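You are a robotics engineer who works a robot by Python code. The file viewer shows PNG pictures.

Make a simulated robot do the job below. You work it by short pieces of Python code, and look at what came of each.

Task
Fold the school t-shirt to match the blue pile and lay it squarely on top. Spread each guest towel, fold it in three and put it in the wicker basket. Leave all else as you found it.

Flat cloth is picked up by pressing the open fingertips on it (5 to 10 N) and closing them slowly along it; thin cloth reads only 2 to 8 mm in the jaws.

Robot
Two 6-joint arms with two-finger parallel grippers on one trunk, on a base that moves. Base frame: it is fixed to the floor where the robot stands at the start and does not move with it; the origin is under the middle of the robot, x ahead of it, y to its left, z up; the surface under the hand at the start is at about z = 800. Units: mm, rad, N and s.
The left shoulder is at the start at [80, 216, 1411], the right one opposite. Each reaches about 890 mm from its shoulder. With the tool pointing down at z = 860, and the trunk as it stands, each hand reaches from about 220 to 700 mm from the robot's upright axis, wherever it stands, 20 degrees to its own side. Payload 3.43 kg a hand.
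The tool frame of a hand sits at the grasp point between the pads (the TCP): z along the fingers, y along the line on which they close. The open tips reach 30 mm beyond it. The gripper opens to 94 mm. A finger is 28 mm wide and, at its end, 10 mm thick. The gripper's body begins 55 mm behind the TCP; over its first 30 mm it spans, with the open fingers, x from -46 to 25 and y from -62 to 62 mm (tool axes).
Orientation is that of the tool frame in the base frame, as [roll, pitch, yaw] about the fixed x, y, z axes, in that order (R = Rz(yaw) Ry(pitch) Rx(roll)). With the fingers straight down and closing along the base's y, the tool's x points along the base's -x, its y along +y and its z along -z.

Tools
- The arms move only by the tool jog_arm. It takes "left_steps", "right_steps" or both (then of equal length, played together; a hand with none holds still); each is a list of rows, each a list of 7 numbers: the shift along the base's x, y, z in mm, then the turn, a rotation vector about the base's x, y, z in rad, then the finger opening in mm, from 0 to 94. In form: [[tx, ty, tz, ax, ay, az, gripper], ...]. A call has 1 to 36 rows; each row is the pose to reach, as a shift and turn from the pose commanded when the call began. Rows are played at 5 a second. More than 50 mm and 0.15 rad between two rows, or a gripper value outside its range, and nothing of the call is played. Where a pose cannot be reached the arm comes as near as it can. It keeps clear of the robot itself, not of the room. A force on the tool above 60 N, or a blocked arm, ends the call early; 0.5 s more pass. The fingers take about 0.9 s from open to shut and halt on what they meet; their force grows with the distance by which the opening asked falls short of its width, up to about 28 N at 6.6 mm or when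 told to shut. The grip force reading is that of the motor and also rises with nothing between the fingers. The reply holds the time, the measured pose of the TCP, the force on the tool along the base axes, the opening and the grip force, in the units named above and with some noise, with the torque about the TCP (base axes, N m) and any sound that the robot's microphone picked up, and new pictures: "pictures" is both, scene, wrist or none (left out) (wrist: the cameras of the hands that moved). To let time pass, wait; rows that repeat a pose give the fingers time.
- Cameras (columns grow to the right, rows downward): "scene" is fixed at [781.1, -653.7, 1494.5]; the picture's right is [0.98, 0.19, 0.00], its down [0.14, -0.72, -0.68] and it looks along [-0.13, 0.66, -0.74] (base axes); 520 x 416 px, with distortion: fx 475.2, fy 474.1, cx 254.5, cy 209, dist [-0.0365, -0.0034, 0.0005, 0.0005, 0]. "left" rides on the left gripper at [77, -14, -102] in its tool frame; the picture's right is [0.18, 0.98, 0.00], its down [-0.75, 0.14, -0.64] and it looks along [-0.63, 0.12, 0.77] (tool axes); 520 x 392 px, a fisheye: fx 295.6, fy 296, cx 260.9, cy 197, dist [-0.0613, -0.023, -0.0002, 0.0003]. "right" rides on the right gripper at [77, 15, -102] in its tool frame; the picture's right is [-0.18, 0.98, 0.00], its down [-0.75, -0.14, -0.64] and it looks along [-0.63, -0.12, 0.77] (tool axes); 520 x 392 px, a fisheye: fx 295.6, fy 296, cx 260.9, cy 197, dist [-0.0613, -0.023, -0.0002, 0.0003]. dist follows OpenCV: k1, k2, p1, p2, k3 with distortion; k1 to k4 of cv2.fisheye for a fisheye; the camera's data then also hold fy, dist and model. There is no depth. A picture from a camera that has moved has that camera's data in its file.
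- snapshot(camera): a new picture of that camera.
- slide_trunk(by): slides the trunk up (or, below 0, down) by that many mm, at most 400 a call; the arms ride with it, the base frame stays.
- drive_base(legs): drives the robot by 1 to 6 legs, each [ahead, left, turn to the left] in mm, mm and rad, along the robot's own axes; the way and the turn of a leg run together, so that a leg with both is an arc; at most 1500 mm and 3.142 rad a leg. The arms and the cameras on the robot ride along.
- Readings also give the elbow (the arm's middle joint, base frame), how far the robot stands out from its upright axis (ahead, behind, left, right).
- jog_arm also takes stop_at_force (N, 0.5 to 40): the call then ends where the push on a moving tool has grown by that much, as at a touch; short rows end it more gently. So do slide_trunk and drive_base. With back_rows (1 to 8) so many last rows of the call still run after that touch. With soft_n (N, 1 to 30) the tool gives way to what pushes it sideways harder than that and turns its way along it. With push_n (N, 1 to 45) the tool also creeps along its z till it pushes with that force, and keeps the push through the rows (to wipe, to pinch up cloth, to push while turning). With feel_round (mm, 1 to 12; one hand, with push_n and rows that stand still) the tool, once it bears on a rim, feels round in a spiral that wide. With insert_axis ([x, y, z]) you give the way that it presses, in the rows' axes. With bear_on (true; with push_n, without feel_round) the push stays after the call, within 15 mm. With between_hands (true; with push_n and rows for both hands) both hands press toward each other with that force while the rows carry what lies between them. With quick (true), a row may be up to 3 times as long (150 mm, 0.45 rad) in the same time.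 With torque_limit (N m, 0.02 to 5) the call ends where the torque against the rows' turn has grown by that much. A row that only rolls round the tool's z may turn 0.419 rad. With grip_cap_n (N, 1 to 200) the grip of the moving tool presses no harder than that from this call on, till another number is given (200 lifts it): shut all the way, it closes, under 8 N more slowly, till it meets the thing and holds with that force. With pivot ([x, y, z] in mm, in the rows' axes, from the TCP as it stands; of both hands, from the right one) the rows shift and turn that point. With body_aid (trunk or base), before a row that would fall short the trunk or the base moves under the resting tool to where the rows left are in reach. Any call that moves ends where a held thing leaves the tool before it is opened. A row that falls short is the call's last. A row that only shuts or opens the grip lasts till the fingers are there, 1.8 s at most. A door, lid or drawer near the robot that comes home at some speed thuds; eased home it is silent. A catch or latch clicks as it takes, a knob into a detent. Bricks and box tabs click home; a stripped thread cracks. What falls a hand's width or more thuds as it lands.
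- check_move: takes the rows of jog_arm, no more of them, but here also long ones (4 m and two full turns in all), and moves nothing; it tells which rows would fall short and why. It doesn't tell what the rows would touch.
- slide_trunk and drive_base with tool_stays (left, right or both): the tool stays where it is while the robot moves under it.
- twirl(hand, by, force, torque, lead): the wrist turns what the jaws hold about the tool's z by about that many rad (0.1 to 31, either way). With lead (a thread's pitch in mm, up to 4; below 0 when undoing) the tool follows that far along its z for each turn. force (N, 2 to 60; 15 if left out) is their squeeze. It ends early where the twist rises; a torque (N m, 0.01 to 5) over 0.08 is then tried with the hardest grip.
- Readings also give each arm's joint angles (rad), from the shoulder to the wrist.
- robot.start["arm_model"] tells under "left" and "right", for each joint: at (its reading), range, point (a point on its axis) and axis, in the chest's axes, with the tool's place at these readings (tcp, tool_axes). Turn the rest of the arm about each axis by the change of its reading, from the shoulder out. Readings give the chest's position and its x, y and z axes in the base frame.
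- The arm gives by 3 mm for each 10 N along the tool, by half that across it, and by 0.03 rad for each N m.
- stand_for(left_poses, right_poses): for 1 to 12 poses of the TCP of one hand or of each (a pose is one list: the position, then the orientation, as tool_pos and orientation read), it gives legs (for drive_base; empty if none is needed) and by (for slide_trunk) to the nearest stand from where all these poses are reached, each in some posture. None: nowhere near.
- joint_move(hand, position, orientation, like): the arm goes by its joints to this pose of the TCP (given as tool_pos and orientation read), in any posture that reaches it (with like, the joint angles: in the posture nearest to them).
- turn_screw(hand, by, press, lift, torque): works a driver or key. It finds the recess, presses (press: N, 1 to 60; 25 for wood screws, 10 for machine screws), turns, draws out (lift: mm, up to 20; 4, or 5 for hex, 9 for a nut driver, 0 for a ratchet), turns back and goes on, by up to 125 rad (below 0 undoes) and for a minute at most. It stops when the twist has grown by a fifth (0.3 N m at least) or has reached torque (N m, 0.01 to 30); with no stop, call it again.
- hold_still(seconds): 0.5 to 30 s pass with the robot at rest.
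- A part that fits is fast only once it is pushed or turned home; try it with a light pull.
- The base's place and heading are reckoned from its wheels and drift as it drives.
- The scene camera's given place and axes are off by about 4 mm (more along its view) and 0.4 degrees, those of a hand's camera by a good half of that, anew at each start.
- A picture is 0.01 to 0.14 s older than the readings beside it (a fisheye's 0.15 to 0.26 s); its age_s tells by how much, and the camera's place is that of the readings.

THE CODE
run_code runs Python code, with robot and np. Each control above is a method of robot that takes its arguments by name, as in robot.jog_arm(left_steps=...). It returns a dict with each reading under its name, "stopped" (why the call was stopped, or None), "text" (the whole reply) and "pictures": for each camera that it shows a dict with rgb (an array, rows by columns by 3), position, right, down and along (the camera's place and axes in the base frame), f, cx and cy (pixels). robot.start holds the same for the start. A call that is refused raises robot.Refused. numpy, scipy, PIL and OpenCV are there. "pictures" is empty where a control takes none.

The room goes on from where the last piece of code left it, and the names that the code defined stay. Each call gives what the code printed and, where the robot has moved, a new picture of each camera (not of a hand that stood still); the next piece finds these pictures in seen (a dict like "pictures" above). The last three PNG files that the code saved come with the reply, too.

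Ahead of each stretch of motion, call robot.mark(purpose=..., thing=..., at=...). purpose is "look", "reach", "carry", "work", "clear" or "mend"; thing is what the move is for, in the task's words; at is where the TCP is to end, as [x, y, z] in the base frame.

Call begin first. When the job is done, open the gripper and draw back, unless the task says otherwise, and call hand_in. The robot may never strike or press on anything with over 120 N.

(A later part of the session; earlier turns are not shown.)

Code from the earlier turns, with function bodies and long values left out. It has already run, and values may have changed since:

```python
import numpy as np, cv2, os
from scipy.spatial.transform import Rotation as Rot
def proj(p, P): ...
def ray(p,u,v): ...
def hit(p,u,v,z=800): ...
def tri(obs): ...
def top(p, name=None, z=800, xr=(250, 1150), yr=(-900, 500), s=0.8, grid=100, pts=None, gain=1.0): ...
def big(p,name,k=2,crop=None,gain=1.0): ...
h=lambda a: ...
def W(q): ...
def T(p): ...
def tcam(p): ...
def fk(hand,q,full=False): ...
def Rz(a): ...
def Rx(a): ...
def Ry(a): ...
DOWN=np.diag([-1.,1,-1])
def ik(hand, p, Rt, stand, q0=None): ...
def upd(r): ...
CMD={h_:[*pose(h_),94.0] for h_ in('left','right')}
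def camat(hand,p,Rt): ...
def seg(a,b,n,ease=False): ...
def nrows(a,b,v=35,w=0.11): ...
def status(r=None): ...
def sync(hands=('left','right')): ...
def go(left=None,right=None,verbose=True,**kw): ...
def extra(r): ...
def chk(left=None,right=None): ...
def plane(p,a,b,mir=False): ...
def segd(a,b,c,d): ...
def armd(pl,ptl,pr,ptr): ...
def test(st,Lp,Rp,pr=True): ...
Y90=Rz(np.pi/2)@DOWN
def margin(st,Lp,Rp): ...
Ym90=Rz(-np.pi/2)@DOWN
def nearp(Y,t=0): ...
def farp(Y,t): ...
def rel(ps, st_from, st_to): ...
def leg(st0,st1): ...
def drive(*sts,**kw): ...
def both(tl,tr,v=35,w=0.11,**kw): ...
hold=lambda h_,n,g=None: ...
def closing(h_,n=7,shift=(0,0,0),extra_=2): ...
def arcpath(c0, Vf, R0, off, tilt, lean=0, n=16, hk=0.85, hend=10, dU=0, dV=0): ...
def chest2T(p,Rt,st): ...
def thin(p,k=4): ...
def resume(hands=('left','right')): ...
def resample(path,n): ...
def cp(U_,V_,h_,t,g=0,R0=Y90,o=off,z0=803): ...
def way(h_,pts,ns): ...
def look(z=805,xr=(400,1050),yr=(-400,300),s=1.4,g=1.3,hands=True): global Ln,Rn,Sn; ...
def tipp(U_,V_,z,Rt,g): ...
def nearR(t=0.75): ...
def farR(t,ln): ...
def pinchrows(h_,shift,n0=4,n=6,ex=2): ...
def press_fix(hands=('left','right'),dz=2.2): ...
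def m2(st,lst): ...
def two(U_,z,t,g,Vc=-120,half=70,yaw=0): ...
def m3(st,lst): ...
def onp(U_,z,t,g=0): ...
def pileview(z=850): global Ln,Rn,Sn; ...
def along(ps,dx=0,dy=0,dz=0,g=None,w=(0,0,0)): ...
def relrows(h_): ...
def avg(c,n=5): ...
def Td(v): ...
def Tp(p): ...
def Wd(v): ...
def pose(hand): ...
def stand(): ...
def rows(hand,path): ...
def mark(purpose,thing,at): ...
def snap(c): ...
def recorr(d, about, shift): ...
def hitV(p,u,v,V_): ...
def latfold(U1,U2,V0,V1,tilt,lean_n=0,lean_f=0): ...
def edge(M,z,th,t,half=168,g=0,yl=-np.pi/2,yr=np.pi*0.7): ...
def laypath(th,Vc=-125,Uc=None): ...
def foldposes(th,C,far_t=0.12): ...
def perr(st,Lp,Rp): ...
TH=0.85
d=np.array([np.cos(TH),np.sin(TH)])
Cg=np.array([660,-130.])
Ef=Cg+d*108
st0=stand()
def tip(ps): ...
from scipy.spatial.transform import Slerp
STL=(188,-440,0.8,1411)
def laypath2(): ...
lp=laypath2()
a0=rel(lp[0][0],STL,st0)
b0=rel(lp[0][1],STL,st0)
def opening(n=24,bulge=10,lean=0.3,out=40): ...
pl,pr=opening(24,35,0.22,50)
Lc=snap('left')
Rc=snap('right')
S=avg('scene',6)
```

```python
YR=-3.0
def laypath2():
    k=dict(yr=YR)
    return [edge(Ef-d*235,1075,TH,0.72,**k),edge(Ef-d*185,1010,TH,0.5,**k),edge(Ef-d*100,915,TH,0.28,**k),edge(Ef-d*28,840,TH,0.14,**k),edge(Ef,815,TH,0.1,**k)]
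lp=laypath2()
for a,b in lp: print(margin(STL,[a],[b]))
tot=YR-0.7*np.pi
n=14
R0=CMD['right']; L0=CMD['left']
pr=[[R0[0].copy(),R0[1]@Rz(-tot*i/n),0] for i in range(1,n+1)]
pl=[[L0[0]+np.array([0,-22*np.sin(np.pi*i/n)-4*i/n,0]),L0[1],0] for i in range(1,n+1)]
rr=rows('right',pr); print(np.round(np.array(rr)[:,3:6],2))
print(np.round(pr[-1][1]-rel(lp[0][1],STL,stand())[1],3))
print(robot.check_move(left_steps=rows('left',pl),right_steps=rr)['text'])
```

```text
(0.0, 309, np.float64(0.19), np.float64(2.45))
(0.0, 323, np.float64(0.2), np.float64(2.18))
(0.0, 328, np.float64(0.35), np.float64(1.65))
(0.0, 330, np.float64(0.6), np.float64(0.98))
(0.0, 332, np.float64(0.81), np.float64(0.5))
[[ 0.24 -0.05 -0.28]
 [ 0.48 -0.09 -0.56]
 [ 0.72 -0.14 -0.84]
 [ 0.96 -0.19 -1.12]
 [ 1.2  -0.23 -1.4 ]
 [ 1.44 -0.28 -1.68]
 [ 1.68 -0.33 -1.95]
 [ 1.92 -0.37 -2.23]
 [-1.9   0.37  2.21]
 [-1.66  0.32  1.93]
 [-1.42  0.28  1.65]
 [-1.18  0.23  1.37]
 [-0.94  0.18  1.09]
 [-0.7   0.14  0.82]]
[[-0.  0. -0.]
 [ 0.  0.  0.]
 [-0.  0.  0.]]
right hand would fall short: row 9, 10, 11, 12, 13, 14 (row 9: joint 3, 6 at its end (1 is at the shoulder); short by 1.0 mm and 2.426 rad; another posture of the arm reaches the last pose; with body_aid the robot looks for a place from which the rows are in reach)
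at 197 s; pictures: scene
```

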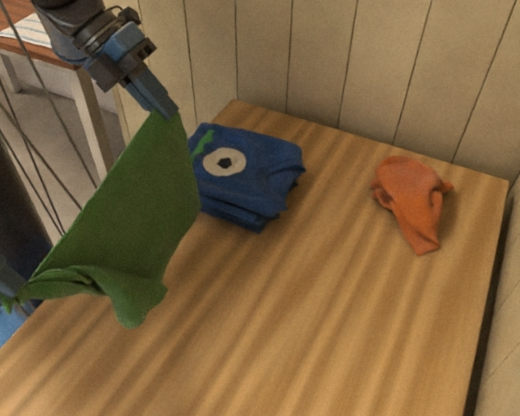

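```python
_rows0=rows
def rows(hand,path):
    rr=[list(x) for x in _rows0(hand,path)]
    prev=np.zeros(3)
    for x in rr:
        v=np.array(x[3:6]); a=np.linalg.norm(v)
        if a>1e-6:
            v2=v*(a-2*np.pi)/a
            if np.linalg.norm(v2-prev)<np.linalg.norm(v-prev): v=v2
        x[3:6]=[float(c) for c in v]; prev=v
    return rr
txt=robot.check_move(left_steps=rows('left',pl),right_steps=rows('right',pr))['text']; print(txt)
if txt.startswith('every'):
    mark('mend','green guest towel: untwist the held corner',pr[-1][0])
    r=go(pl,pr)
    S=avg('scene',3); big(S,'s.png',3,crop=(0,60,300,416),gain=1.4)
```

```text
every row is in reach
t=200.8 stop=None stand=[ 155.34  -15.65    0.01 1411.1 ]
 left: p=[ 551.    20.4 1097.6] z=[ 0.66  0.03 -0.75] y=[0.75 0.04 0.66] F=[ 2.9 -1.1  0.3] w=5.2 gf=28.1 q=[-0.8  -0.07  0.    2.45 -0.54 -1.81 -1.  ]
 right: p=[ 570.2 -311.1 1097.4] z=[ 0.66  0.04 -0.75] y=[ 0.16 -0.98  0.09] F=[-0.2 -0.9 -0.3] w=6.1 gf=4.7 q=[ 0.41 -0.18  0.    2.56  0.3  -1.71  2.69]
  >> left joints allow a turn about the tool's z of: [1.92, -4.014]
  >> right joints allow a turn about the tool's z of: [0.175, -5.585]
at 201 s; pictures: scene, right, left, s.png
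```

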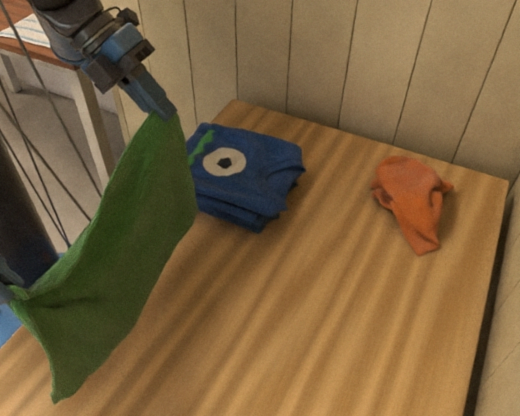

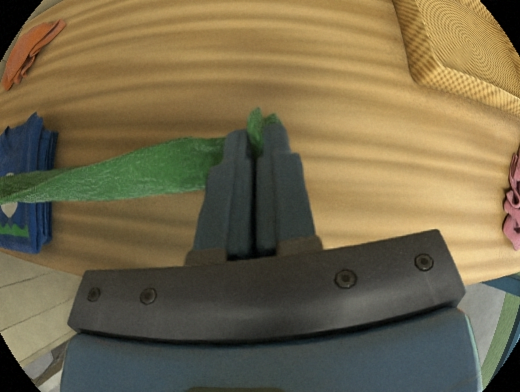

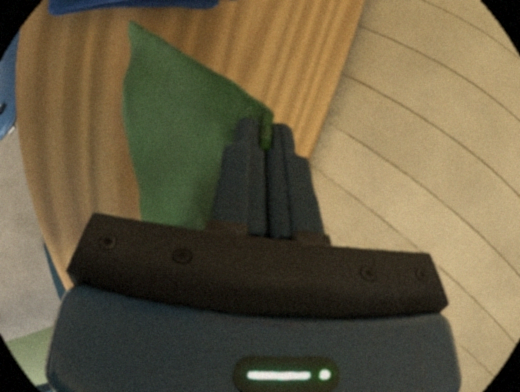

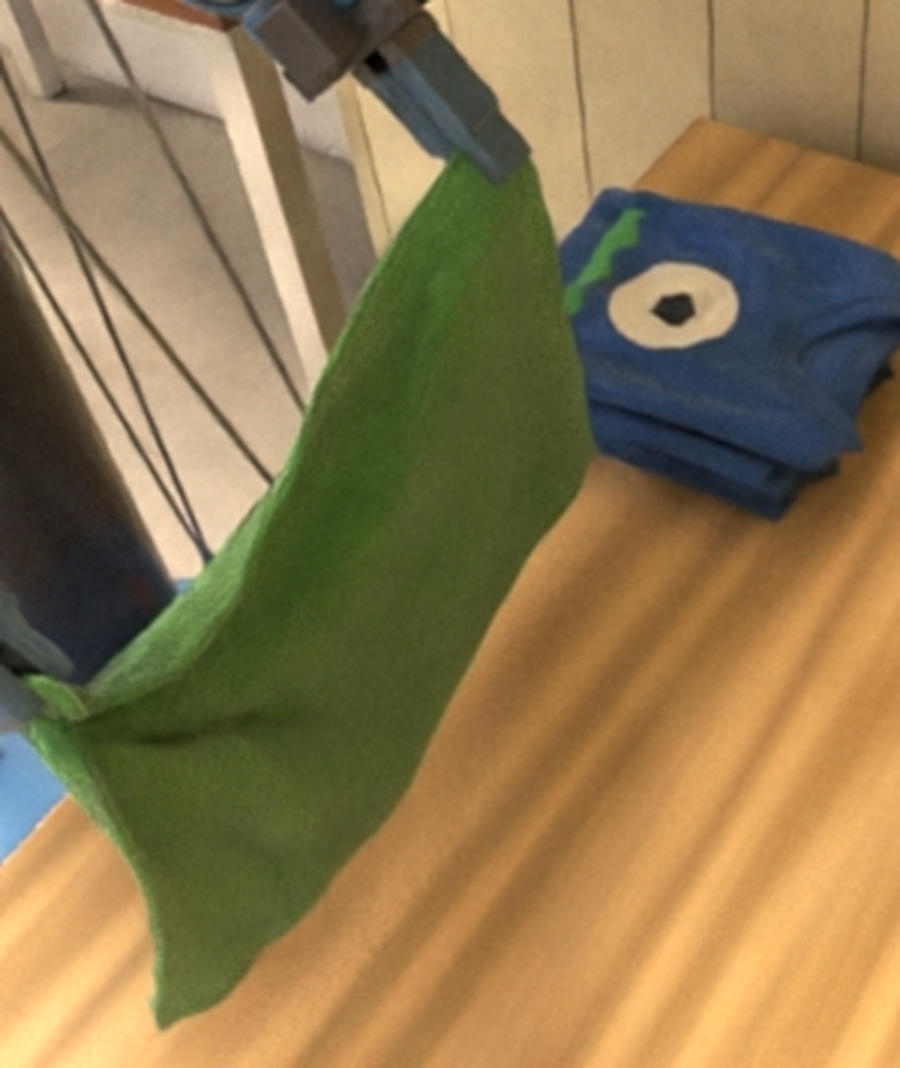

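```python
mark('carry','green guest towel',(lp[0][1][0]))
r=drive(STL)
print(r['text'][-400:])
S=avg('scene',3); big(S,'s.png',2)
Rc=snap('right'); big(Rc,'r.png',1.6)
Lc=snap('left'); big(Lc,'l.png',1.6)
```

```text
t=204.5 stop=None stand=[ 185.67 -441.46    0.81 1411.1 ]
 left: p=[ 430.5 -126.3 1097.1] z=[ 0.44  0.5  -0.75] y=[0.49 0.57 0.66] F=[1.7 1.5 0.1] w=3.0 gf=28.1 q=[-0.8  -0.07  0.    2.44 -0.54 -1.81 -1.01]
 right: p=[ 682.4 -342.7 1097.7] z=[ 0.43  0.5  -0.75] y=[ 0.82 -0.57  0.09] F=[ 1.8 -0.3 -0.4] w=6.1 gf=4.2 q=[ 0.41 -0.18  0.    2.56  0.3  -1.7   2.69]
per_width: 6.1
right_grip_force: 4.2
right_joint angles: [0.407, -0.183, 0.0, 2.56, 0.298, -1.705, 2.688]
right_elbow: [213.0, -614.0, 1048.0]
trunk travel left (down, up): [-743.0, 97.0]
robot x, y, heading: [60.6, -471.8, 0.565]
stands out: [440.0, 370.0, 340.0, 350.0]
chest position: [59.0, -467.9, 1411.1]
chest axes: [[0.8468, 0.532, -0.0004], [-0.532, 0.8468, -0.0012], [-0.0003, 0.0012, 1.0]]
at 205 s; pictures: scene, right, left, s.png, r.png, l.png
```

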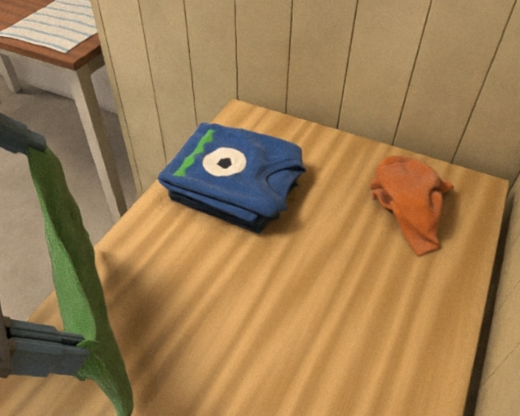

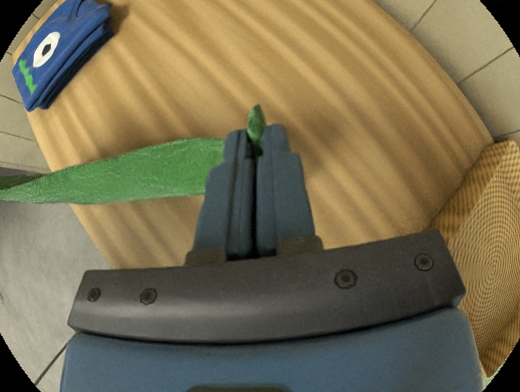

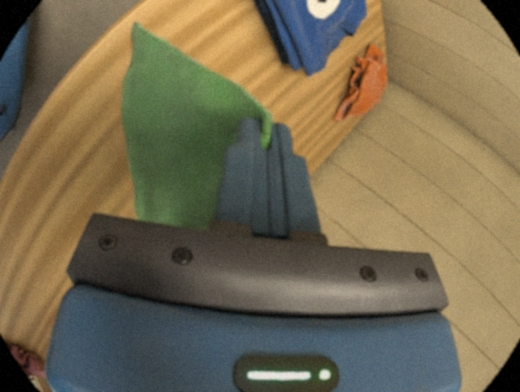

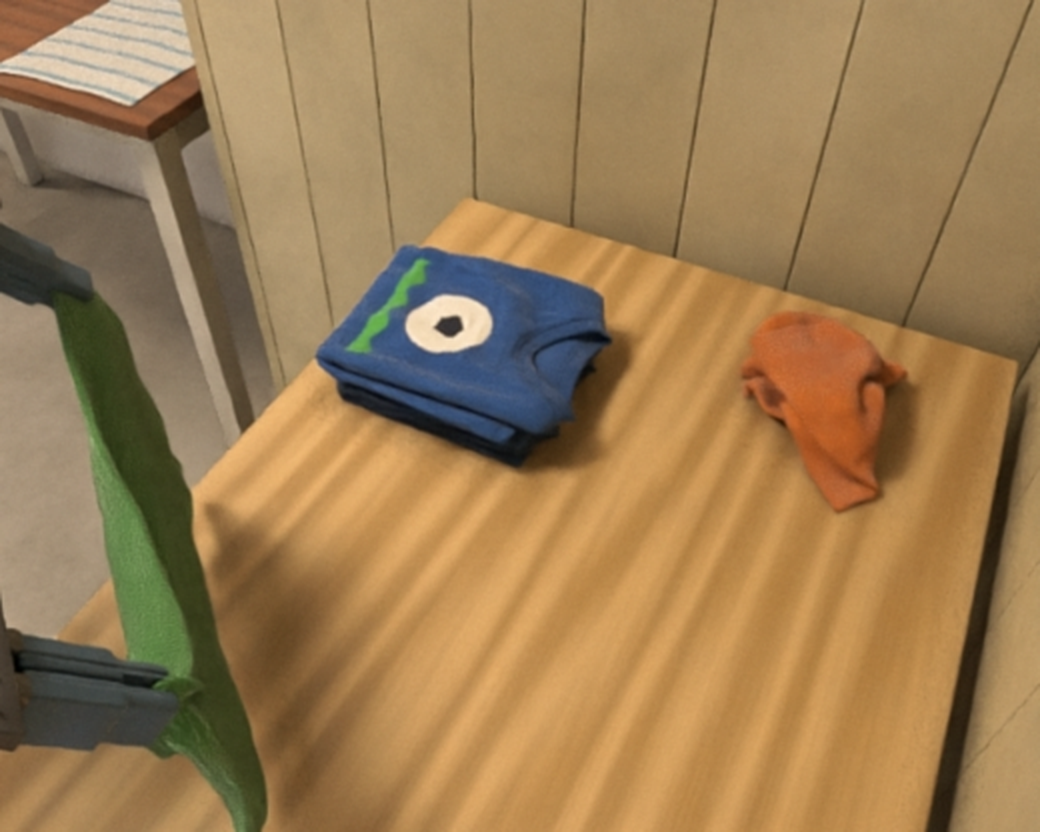

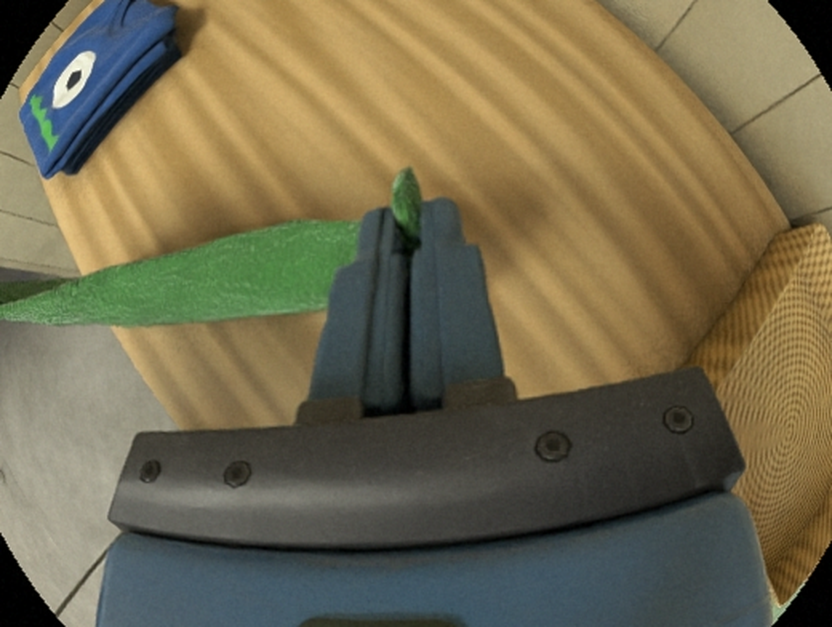

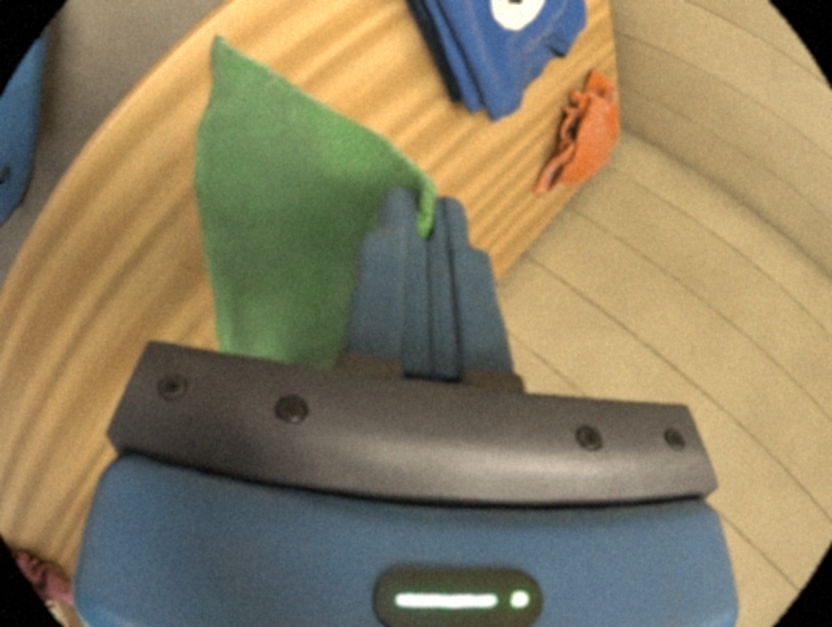

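```python
def spline(h_,pts,ns):
    # smooth path through waypoints (positions by cubic spline, rotations by slerp)
    from scipy.interpolate import CubicSpline, PchipInterpolator
    P=[CMD[h_]]+list(pts); T=np.concatenate([[0],np.cumsum(ns)])
    cs=PchipInterpolator(T,np.array([p[0] for p in P])); sl=Slerp(T,Rot.from_matrix([p[1] for p in P])); gs=[p[2] for p in P]
    return [[cs(t),sl(t).as_matrix(),float(np.interp(t,T,gs))] for t in range(1,T[-1]+1)]
k=dict(yr=YR,half=172)
lp=[edge(Ef-d*192,1012,TH,0.5,**k),edge(Ef-d*105,918,TH,0.28,**k),edge(Ef-d*32,843,TH,0.14,**k),edge(Ef,816,TH,0.1,**k)]
ns=[5,6,5,4]
pl=spline('left',[a for a,b in lp],ns); pr=spline('right',[b for a,b in lp],ns)
txt=robot.check_move(left_steps=rows('left',pl),right_steps=rows('right',pr))['text']; print(txt)
if txt.startswith('every'):
    mark('work','green guest towel: spread it flat on the table',pr[-1][0])
    r=go(pl,pr)
    S=avg('scene',3); top(S,'t.png',z=803,xr=(400,950),yr=(-420,180),s=1.5,gain=1.3)
```

```text
every row is in reach
t=210.0 stop=None stand=[ 185.89 -441.92    0.81 1411.1 ]
 left: p=[601.5  61.5 845.9] z=[ 0.06  0.08 -0.99] y=[0.66 0.75 0.1 ] F=[1.  0.6 2.2] w=3.0 gf=27.7 q=[-0.3   0.81  0.    0.44 -0.04 -1.15 -1.21]
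 right: p=[ 859.3 -165.7  846. ] z=[ 0.07  0.08 -0.99] y=[ 0.84 -0.55  0.01] F=[-0.8 -0.9  1.1] w=6.1 gf=5.0 q=[ 0.15  0.75  0.    0.55  0.02 -1.2   2.8 ]
  >> left joints allow a turn about the tool's z of: [1.745, -4.189]
  >> right joints allow a turn about the tool's z of: [0.175, -5.76]
at 210 s; pictures: scene, right, left, t.png
```

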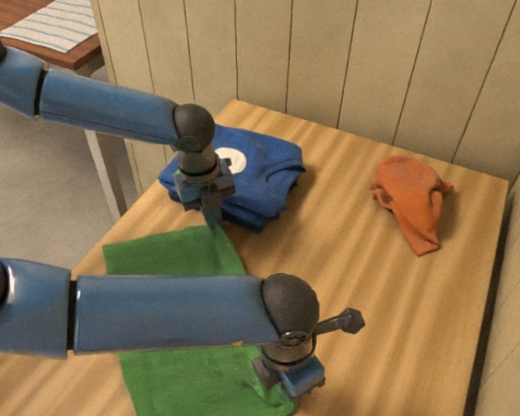

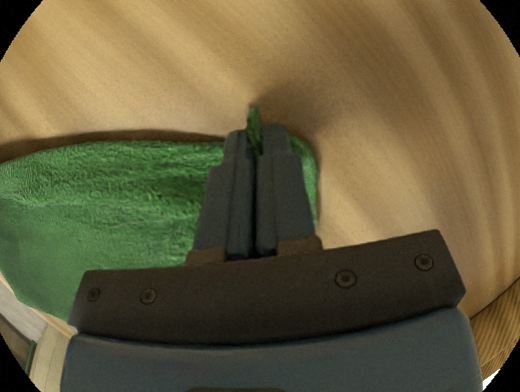

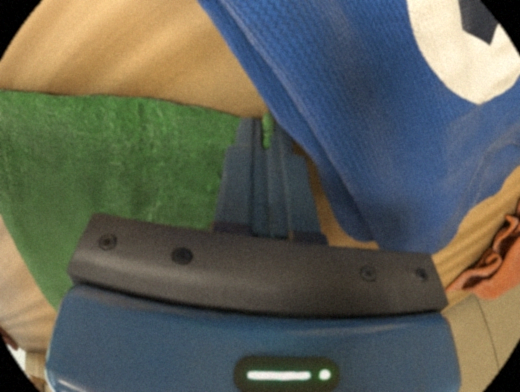

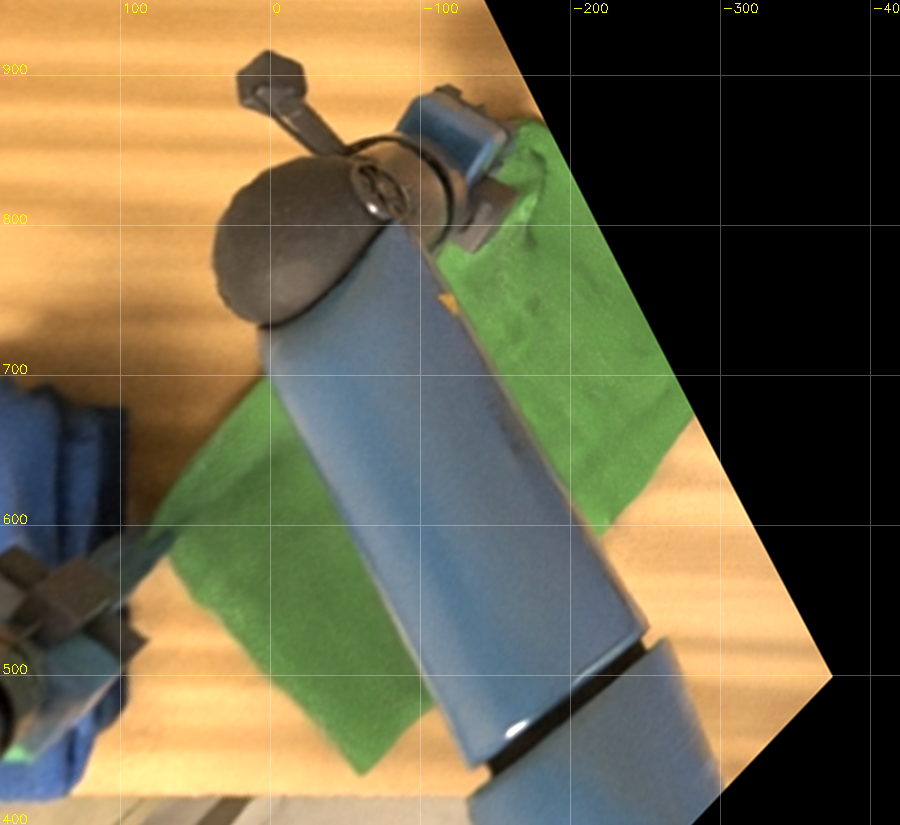

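```python
STF=(190,25,-0.43,1411)
PH=TH-np.pi/2
def pair(M,z,ph,t,g,half=95):
    l=np.array([-np.sin(ph),np.cos(ph)]); M=np.array(M,float)
    a_=M+l*half; b_=M-l*half
    return tipp(a_[0],a_[1],z,Rz(ph)@Ry(-t)@Ym90,g),tipp(b_[0],b_[1],z,Rz(ph)@Ry(-t)@Y90,g)
aX=np.array([np.cos(PH),np.sin(PH)])
pa,pb=pair(Cg-aX*160,925,PH,0.15,48)
print(margin(STF,[pa],[pb]))
st0=stand()
pa0,pb0=rel(pa,STF,st0),rel(pb,STF,st0)
L0=CMD['left'];R0=CMD['right']
d3=np.array([d[0],d[1],0]); a3=np.array([aX[0],aX[1],0])
Ls=[[L0[0]+d3*2,L0[1],26],[L0[0]+d3*6+[0,0,4],L0[1],28],[L0[0]+d3*6+[0,0,60],L0[1],40],[L0[0]-d3*60+[0,0,115],L0[1],48],pa0]
# right hand rolls by +4.57 rad about the vertical on the way
Rmid=lambda f: Rz(f)@R0[1]
tot=None
Rs=[[R0[0]+d3*2,R0[1],36],[R0[0]+d3*6+[0,0,4],R0[1],44],[R0[0]+d3*4+[0,0,60],Rz(0.2)@R0[1],48]]
pl=spline('left',Ls,[3,2,4,6,21])
# build right path with explicit yaw
def rpath():
    p=spline('right',Rs,[3,2,4])
    P0=p[-1][0]; yaw0=TH+YR+0.2; yaw1=PH+np.pi/2+(st0[2]-STF[2])
    return p,P0,yaw0,yaw1
p,P0,yaw0,yaw1=rpath(); print(yaw0,yaw1,yaw1-yaw0)
```

```text
(0.0, 185, np.float64(0.03), np.float64(2.12))
-1.95 2.092 4.042
at 210 s; pictures: none, as the robot has not moved
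```

```python
def decomp(Rt):
    # Rt = tilt @ Rz(yaw) @ DOWN
    z=Rt[:,2]; ax=np.cross([0,0,-1.],z); s_=np.linalg.norm(ax)
    tv=ax/s_*np.arctan2(s_,-z[2]) if s_>1e-9 else np.zeros(3)
    M=Rot.from_rotvec(tv).as_matrix().T@Rt@DOWN.T
    return tv,np.arctan2(M[1,0],M[0,0])
def rollpath(path,R_from,R_to,i0,turns=0,sign=None):
    tv0,y0=decomp(R_from); tv1,y1=decomp(R_to)
    dy=(y1-y0+np.pi)%(2*np.pi)-np.pi
    if sign is not None and np.sign(dy)!=sign: dy+=sign*2*np.pi
    n=len(path); out=[]
    for i,p in enumerate(path):
        u=np.clip((i+1-i0)/(n-i0),0,1)
        out.append([p[0],Rot.from_rotvec(tv0+(tv1-tv0)*u).as_matrix()@Rz(y0+dy*u)@DOWN,p[2]])
    return out
Ls=[[L0[0]+d3*2,L0[1],26],[L0[0]+d3*6+[0,0,5],L0[1],28],[L0[0]+d3*5+[0,0,60],L0[1],40],[L0[0]-d3*70+[0,0,115],L0[1],48],pa0]
Rs=[[R0[0]+d3*2,R0[1],36],[R0[0]+d3*6+[0,0,5],R0[1],44],[R0[0]+[0,0,60],R0[1],48],[R0[0]-d3*80+[0,0,115],R0[1],48],[pb0[0],R0[1],48]]
ns=[3,1,4,8,20]
pl=rollpath(spline('left',Ls,ns),L0[1],pa0[1],7)
pr=rollpath(spline('right',Rs,ns),R0[1],pb0[1],7,sign=1)
txt=robot.check_move(left_steps=rows('left',pl),right_steps=rows('right',pr))['text']; print(txt)
print([margin(st0,[a],[b])[:2] for a,b in zip(pl[::4],pr[::4])])
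if txt.startswith('every'):
    mark('clear','green guest towel',pr[-1][0])
    r=go(pl,pr)
    S=avg('scene',3); top(S,'t.png',z=803,xr=(400,950),yr=(-420,180),s=1.5,gain=1.3)
```

```text
every row is in reach
[(0.0, 339), (0.0, 339), (0.0, 340), (0.0, 343), (0.0, 335), (0.0, 316), (0.0, 289), (0.0, 254), (0.0, 217)]
t=223.1 stop=None stand=[ 185.89 -441.92    0.81 1411.1 ]
 left: p=[295.8 -48.2 955.1] z=[ 0.13  0.07 -0.99] y=[0.86 0.49 0.15] F=[2.  1.  0.1] w=47.7 gf=0.0 q=[-0.07 -0.24  0.    2.27  0.04 -1.89 -1.78]
 right: p=[ 390.  -213.2  954.2] z=[ 0.13  0.07 -0.99] y=[-0.86 -0.49 -0.15] F=[-0.2 -1.5  0.7] w=48.1 gf=0.0 q=[-0.87 -0.09  0.    2.13 -0.15 -1.98 -0.48]
  >> left joints allow a turn about the tool's z of: [1.222, -4.712]
  >> right joints allow a turn about the tool's z of: [3.491, -2.443]
at 223 s; pictures: scene, right, left, t.png
```

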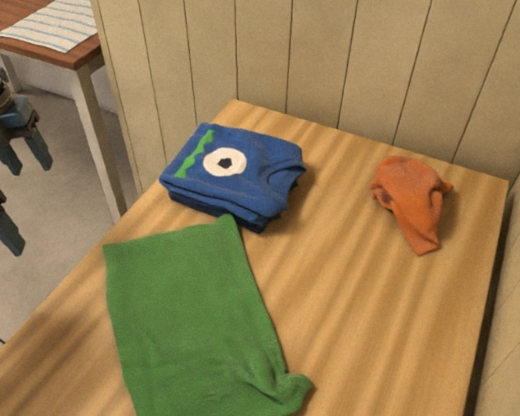

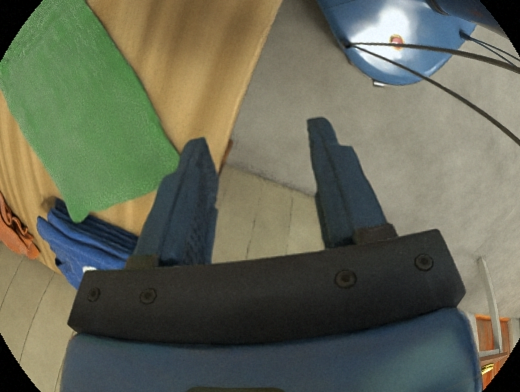

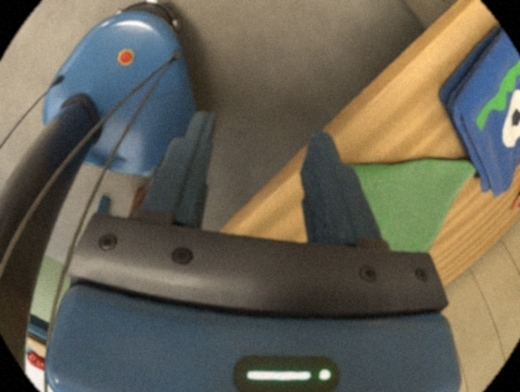

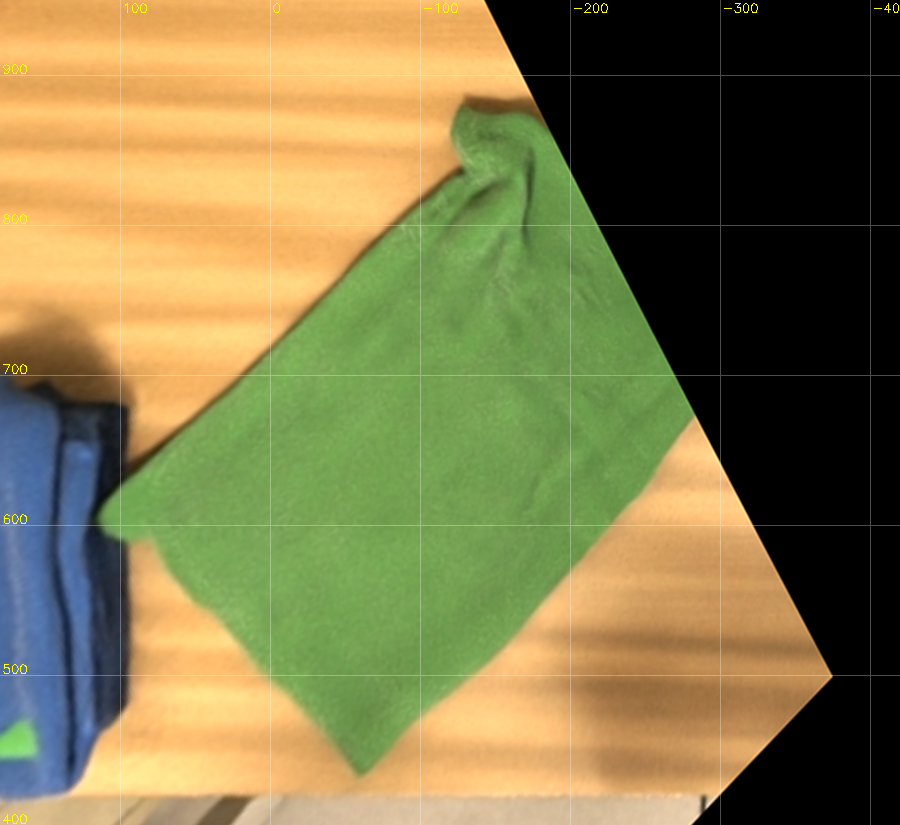

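```python
status(); sync()
S=avg('scene',5); big(S,'s.png',3,crop=(70,180,350,416),gain=1.2)
Rc=avg('right',3); top(Rc,'tr.png',z=803,xr=(400,950),yr=(-420,180),s=1.5,gain=1.2)
Lc=avg('left',3); top(Lc,'tl.png',z=803,xr=(400,950),yr=(-420,180),s=1.5,gain=1.0)
```

```text
t=223.1 stop=None stand=[ 185.89 -441.92    0.81 1411.1 ]
 left: p=[295.8 -48.2 955.1] z=[ 0.13  0.07 -0.99] y=[0.86 0.49 0.15] F=[2.  1.  0.1] w=47.7 gf=0.0 q=[-0.07 -0.24  0.    2.27  0.04 -1.89 -1.78]
 right: p=[ 390.  -213.2  954.2] z=[ 0.13  0.07 -0.99] y=[-0.86 -0.49 -0.15] F=[-0.2 -1.5  0.7] w=48.1 gf=0.0 q=[-0.87 -0.09  0.    2.13 -0.15 -1.98 -0.48]
at 223 s; pictures: s.png, tr.png, tl.png
```

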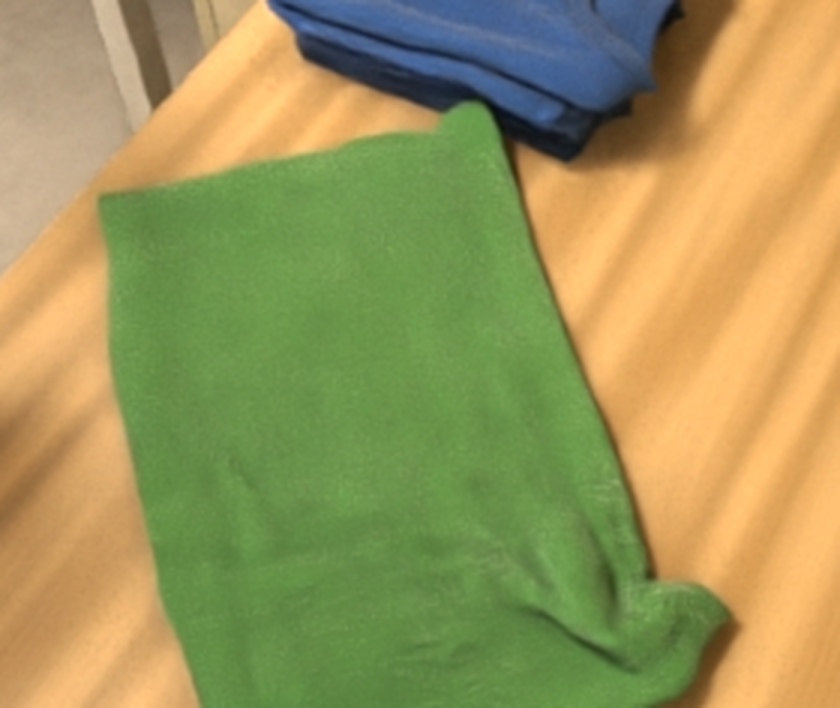

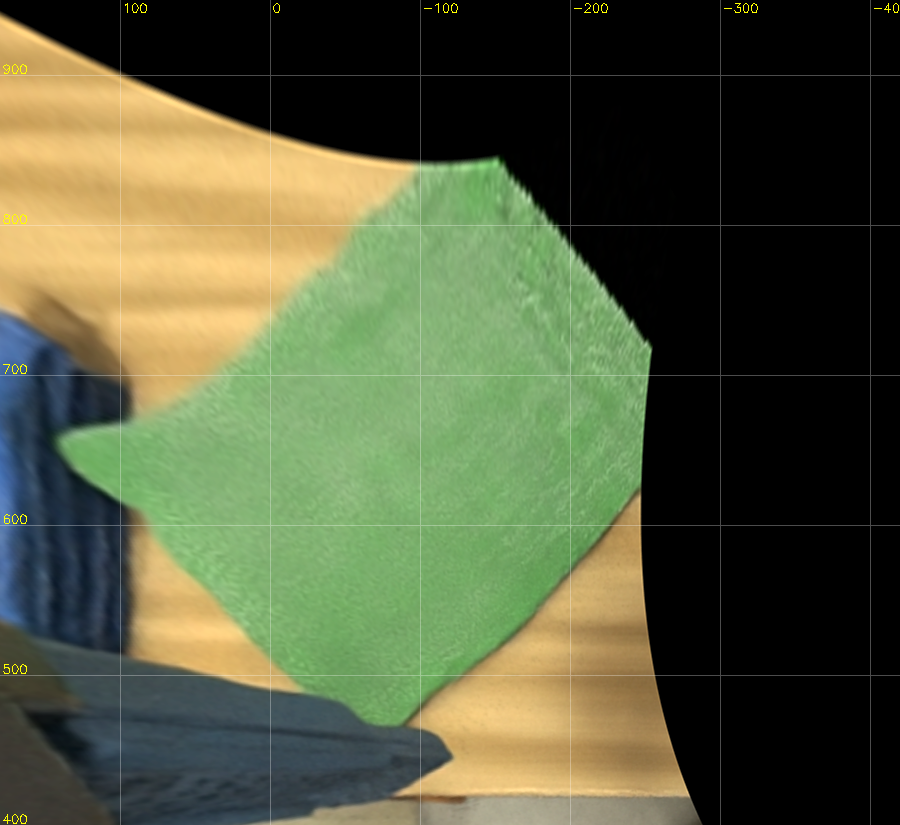

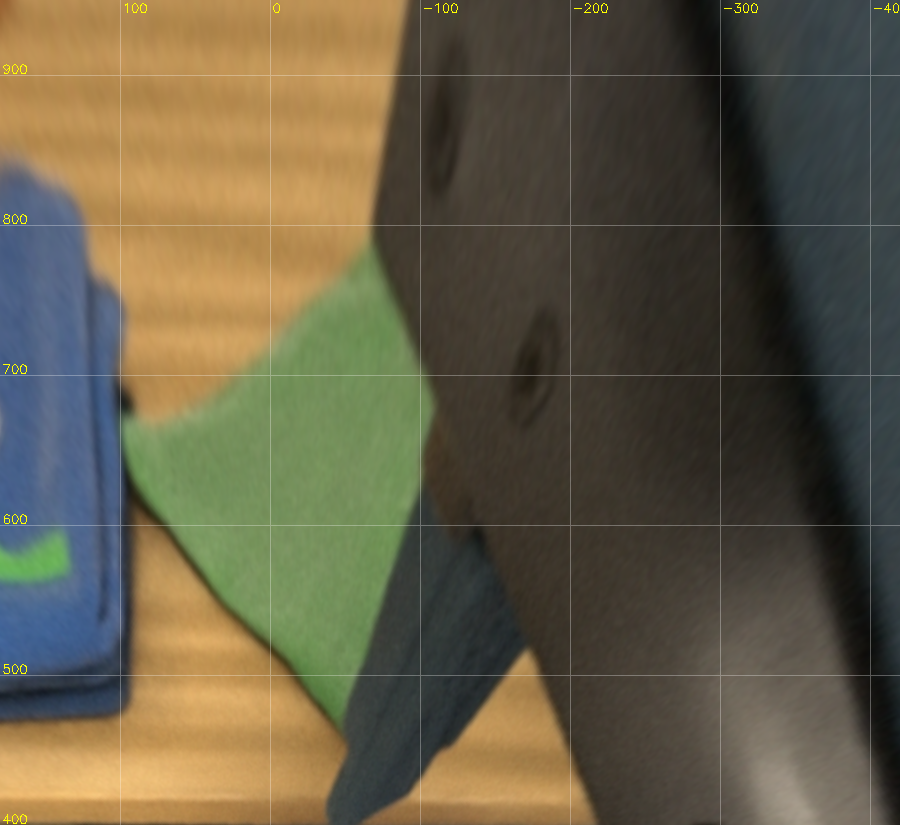

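```python
mark('reach','green guest towel: near corners',pb[0])
r=drive(STF)
S=avg('scene',3)
Rc=avg('right',3); top(Rc,'tr.png',z=803,xr=(400,950),yr=(-420,180),s=1.5,gain=1.1)
Lc=avg('left',3); top(Lc,'tl.png',z=803,xr=(400,950),yr=(-420,180),s=1.5,gain=1.0)
big(S,'s.png',2)
for h_ in ('left','right'):
    p_,R_=pose(h_)[:2]
    print(h_,[np.round(proj(S,p_+R_[:,2]*30+R_[:,1]*k_*29)[:2]*2) for k_ in (-1,1)])
```

```text
t=226.8 stop=None stand=[ 188.92   28.71   -0.43 1411.1 ]
 left: p=[595.4  51.5 955.5] z=[ 0.11 -0.1  -0.99] y=[ 0.75 -0.64  0.15] F=[ 1.7 -2.1  0.6] w=47.7 gf=0.1 q=[-0.07 -0.24  0.    2.27  0.04 -1.89 -1.78]
 right: p=[471.  -92.1 954.5] z=[ 0.11 -0.1  -0.99] y=[-0.75  0.65 -0.15] F=[-1.8  0.4  0.3] w=48.1 gf=0.0 q=[-0.87 -0.09  0.    2.13 -0.15 -1.98 -0.48]
  >> cut short: leg 1
left [array([200., 181., 200., 181.]), array([210., 199., 210., 199.])]
right [array([ 94., 233.,  94., 233.]), array([ 89., 212.,  89., 212.])]
at 227 s; pictures: scene, right, left, tr.png, tl.png, s.png
```

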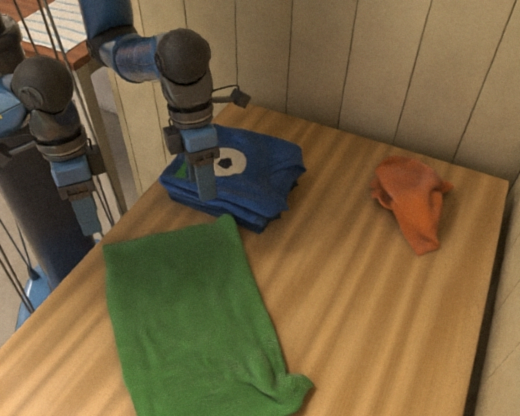

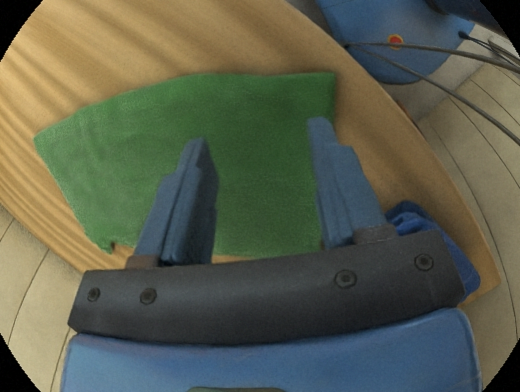

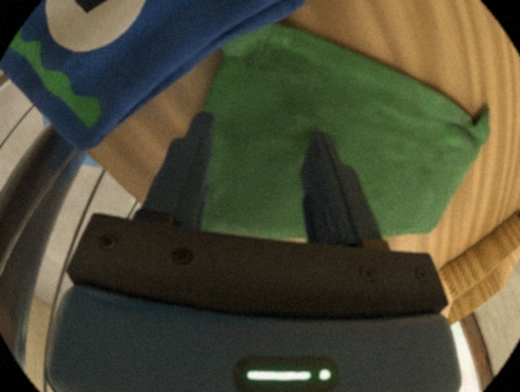

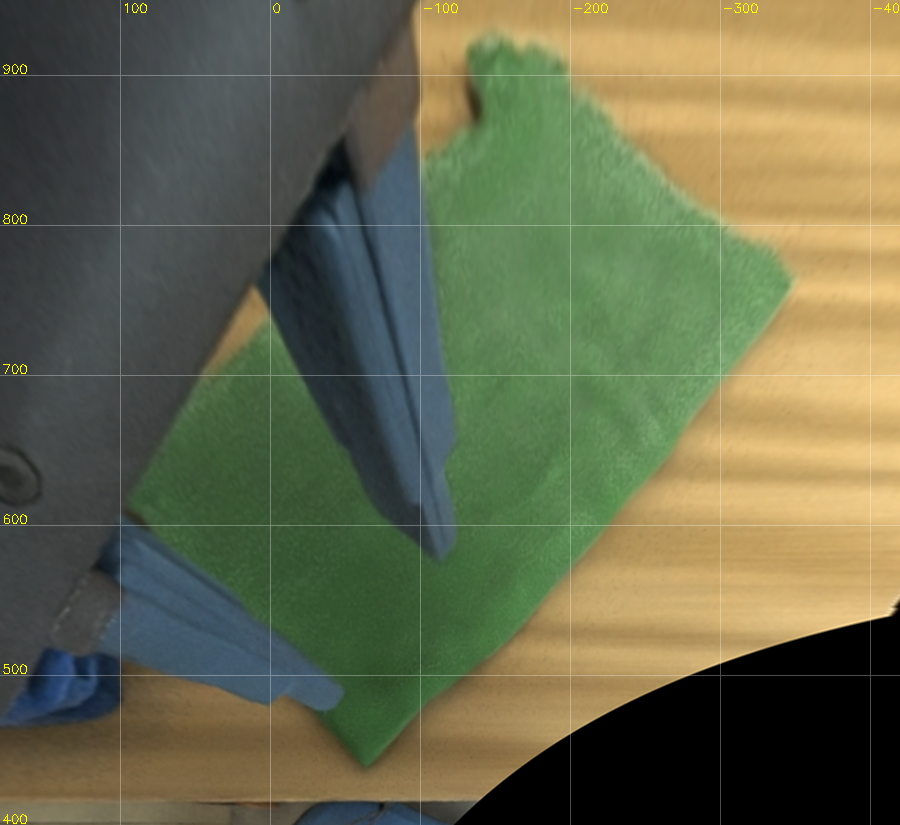

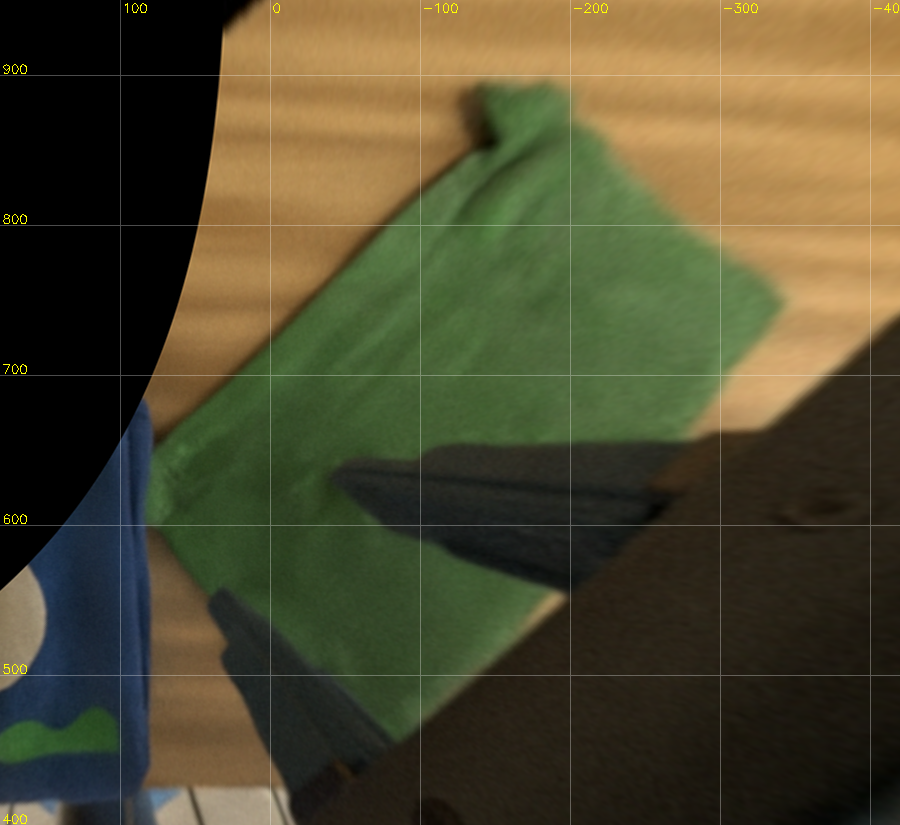

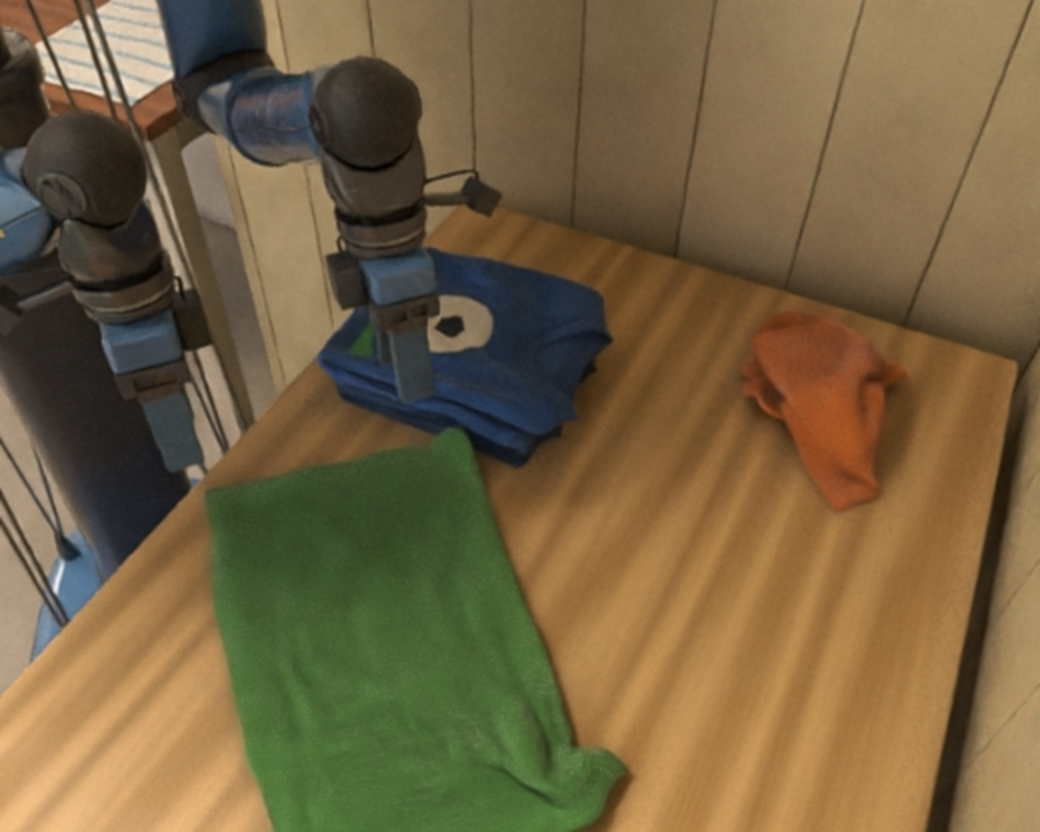

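```python
print(r['text'][:500])
import cv2
from PIL import Image, ImageDraw
def topr(cam,name,O,ph,z=805,sr=(-60,480),lr=(-190,190),s=1.6,gain=1.0,grid=50,pts=None,save=True):
    a_=np.array([np.cos(ph),np.sin(ph)]); l_=np.array([-np.sin(ph),np.cos(ph)])
    H=int((sr[1]-sr[0])*s); W=int((lr[1]-lr[0])*s)
    ss=sr[1]-(np.arange(H)+.5)/s; ll=lr[1]-(np.arange(W)+.5)/s
    SS,LL=np.meshgrid(ss,ll,indexing='ij')
    P=np.stack([O[0]+SS*a_[0]+LL*l_[0],O[1]+SS*a_[1]+LL*l_[1],np.full_like(SS,z)],-1)
    u,v,ok=proj(cam,P)
    im=cv2.remap(np.asarray(cam['rgb']).astype(np.float32),np.asarray(u,np.float32),np.asarray(v,np.float32),cv2.INTER_CUBIC)
    im[~np.asarray(ok,bool)]=0
    im=np.clip(im*gain,0,255).astype(np.uint8)
    I=Image.fromarray(im); D=ImageDraw.Draw(I,'RGBA')
    for x in range(int(np.ceil(sr[0]/grid))*grid,int(sr[1])+1,grid):
        y=(sr[1]-x)*s; D.line([(0,y),(W,y)],fill=(255,255,255,70)); D.text((2,y),str(x),fill=(255,255,0))
    for x in range(int(np.ceil(lr[0]/grid))*grid,int(lr[1])+1,grid):
        y=(lr[1]-x)*s; D.line([(y,0),(y,H)],fill=(255,255,255,70)); D.text((y+2,2),str(x),fill=(255,255,0))
    for p in (pts or []):
        x,y=(lr[1]-p[1])*s,(sr[1]-p[0])*s; D.ellipse([x-4,y-4,x+4,y+4],outline=(255,0,0))
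    if save: I.save(name)
    return I
def trio(cams,name,O,ph,gains=None,**k):
    ims=[topr(c,None,O,ph,save=False,gain=(gains[i] if gains else 1.0),**k) for i,c in enumerate(cams)]
    W=sum(i.width for i in ims); I=Image.new('RGB',(W,ims[0].height)); x=0
    for i in ims: I.paste(i,(x,0)); x+=i.width
    I.save(name)
Og=np.array([530.,15.]); PH=-0.76
trio([Lc,S,Rc],'t.png',Og,PH,gains=[1.3,1.4,1.2],s=1.4)
```

```text
time_s: 226.8
left_tool_pos: [578.4, -94.0, 955.5]
left_orientation: [2.995, 0.0, 0.614]
left_ft_force: [1.1, -2.5, 0.6]
left_wrist_torque: [0.42, 0.09, 0.0]
left_gripper_width: 47.7
left_grip_force: 0.1
left_joint angles: [-0.068, -0.236, 0.0, 2.267, 0.035, -1.888, -1.775]
left_elbow: [340.0, 134.0, 1050.0]
right_tool_pos: [422.7, -202.8, 954.5]
right_orientation: [-2.993, 0.0, -2.531]
right_ft_force: [-1.6, 0.9, 0.3]
right_wrist_torque: [0.04, -0.2, 0.03]
right_gripper_width: 48.1
right_grip_f
at 227 s; pictures: t.png
```

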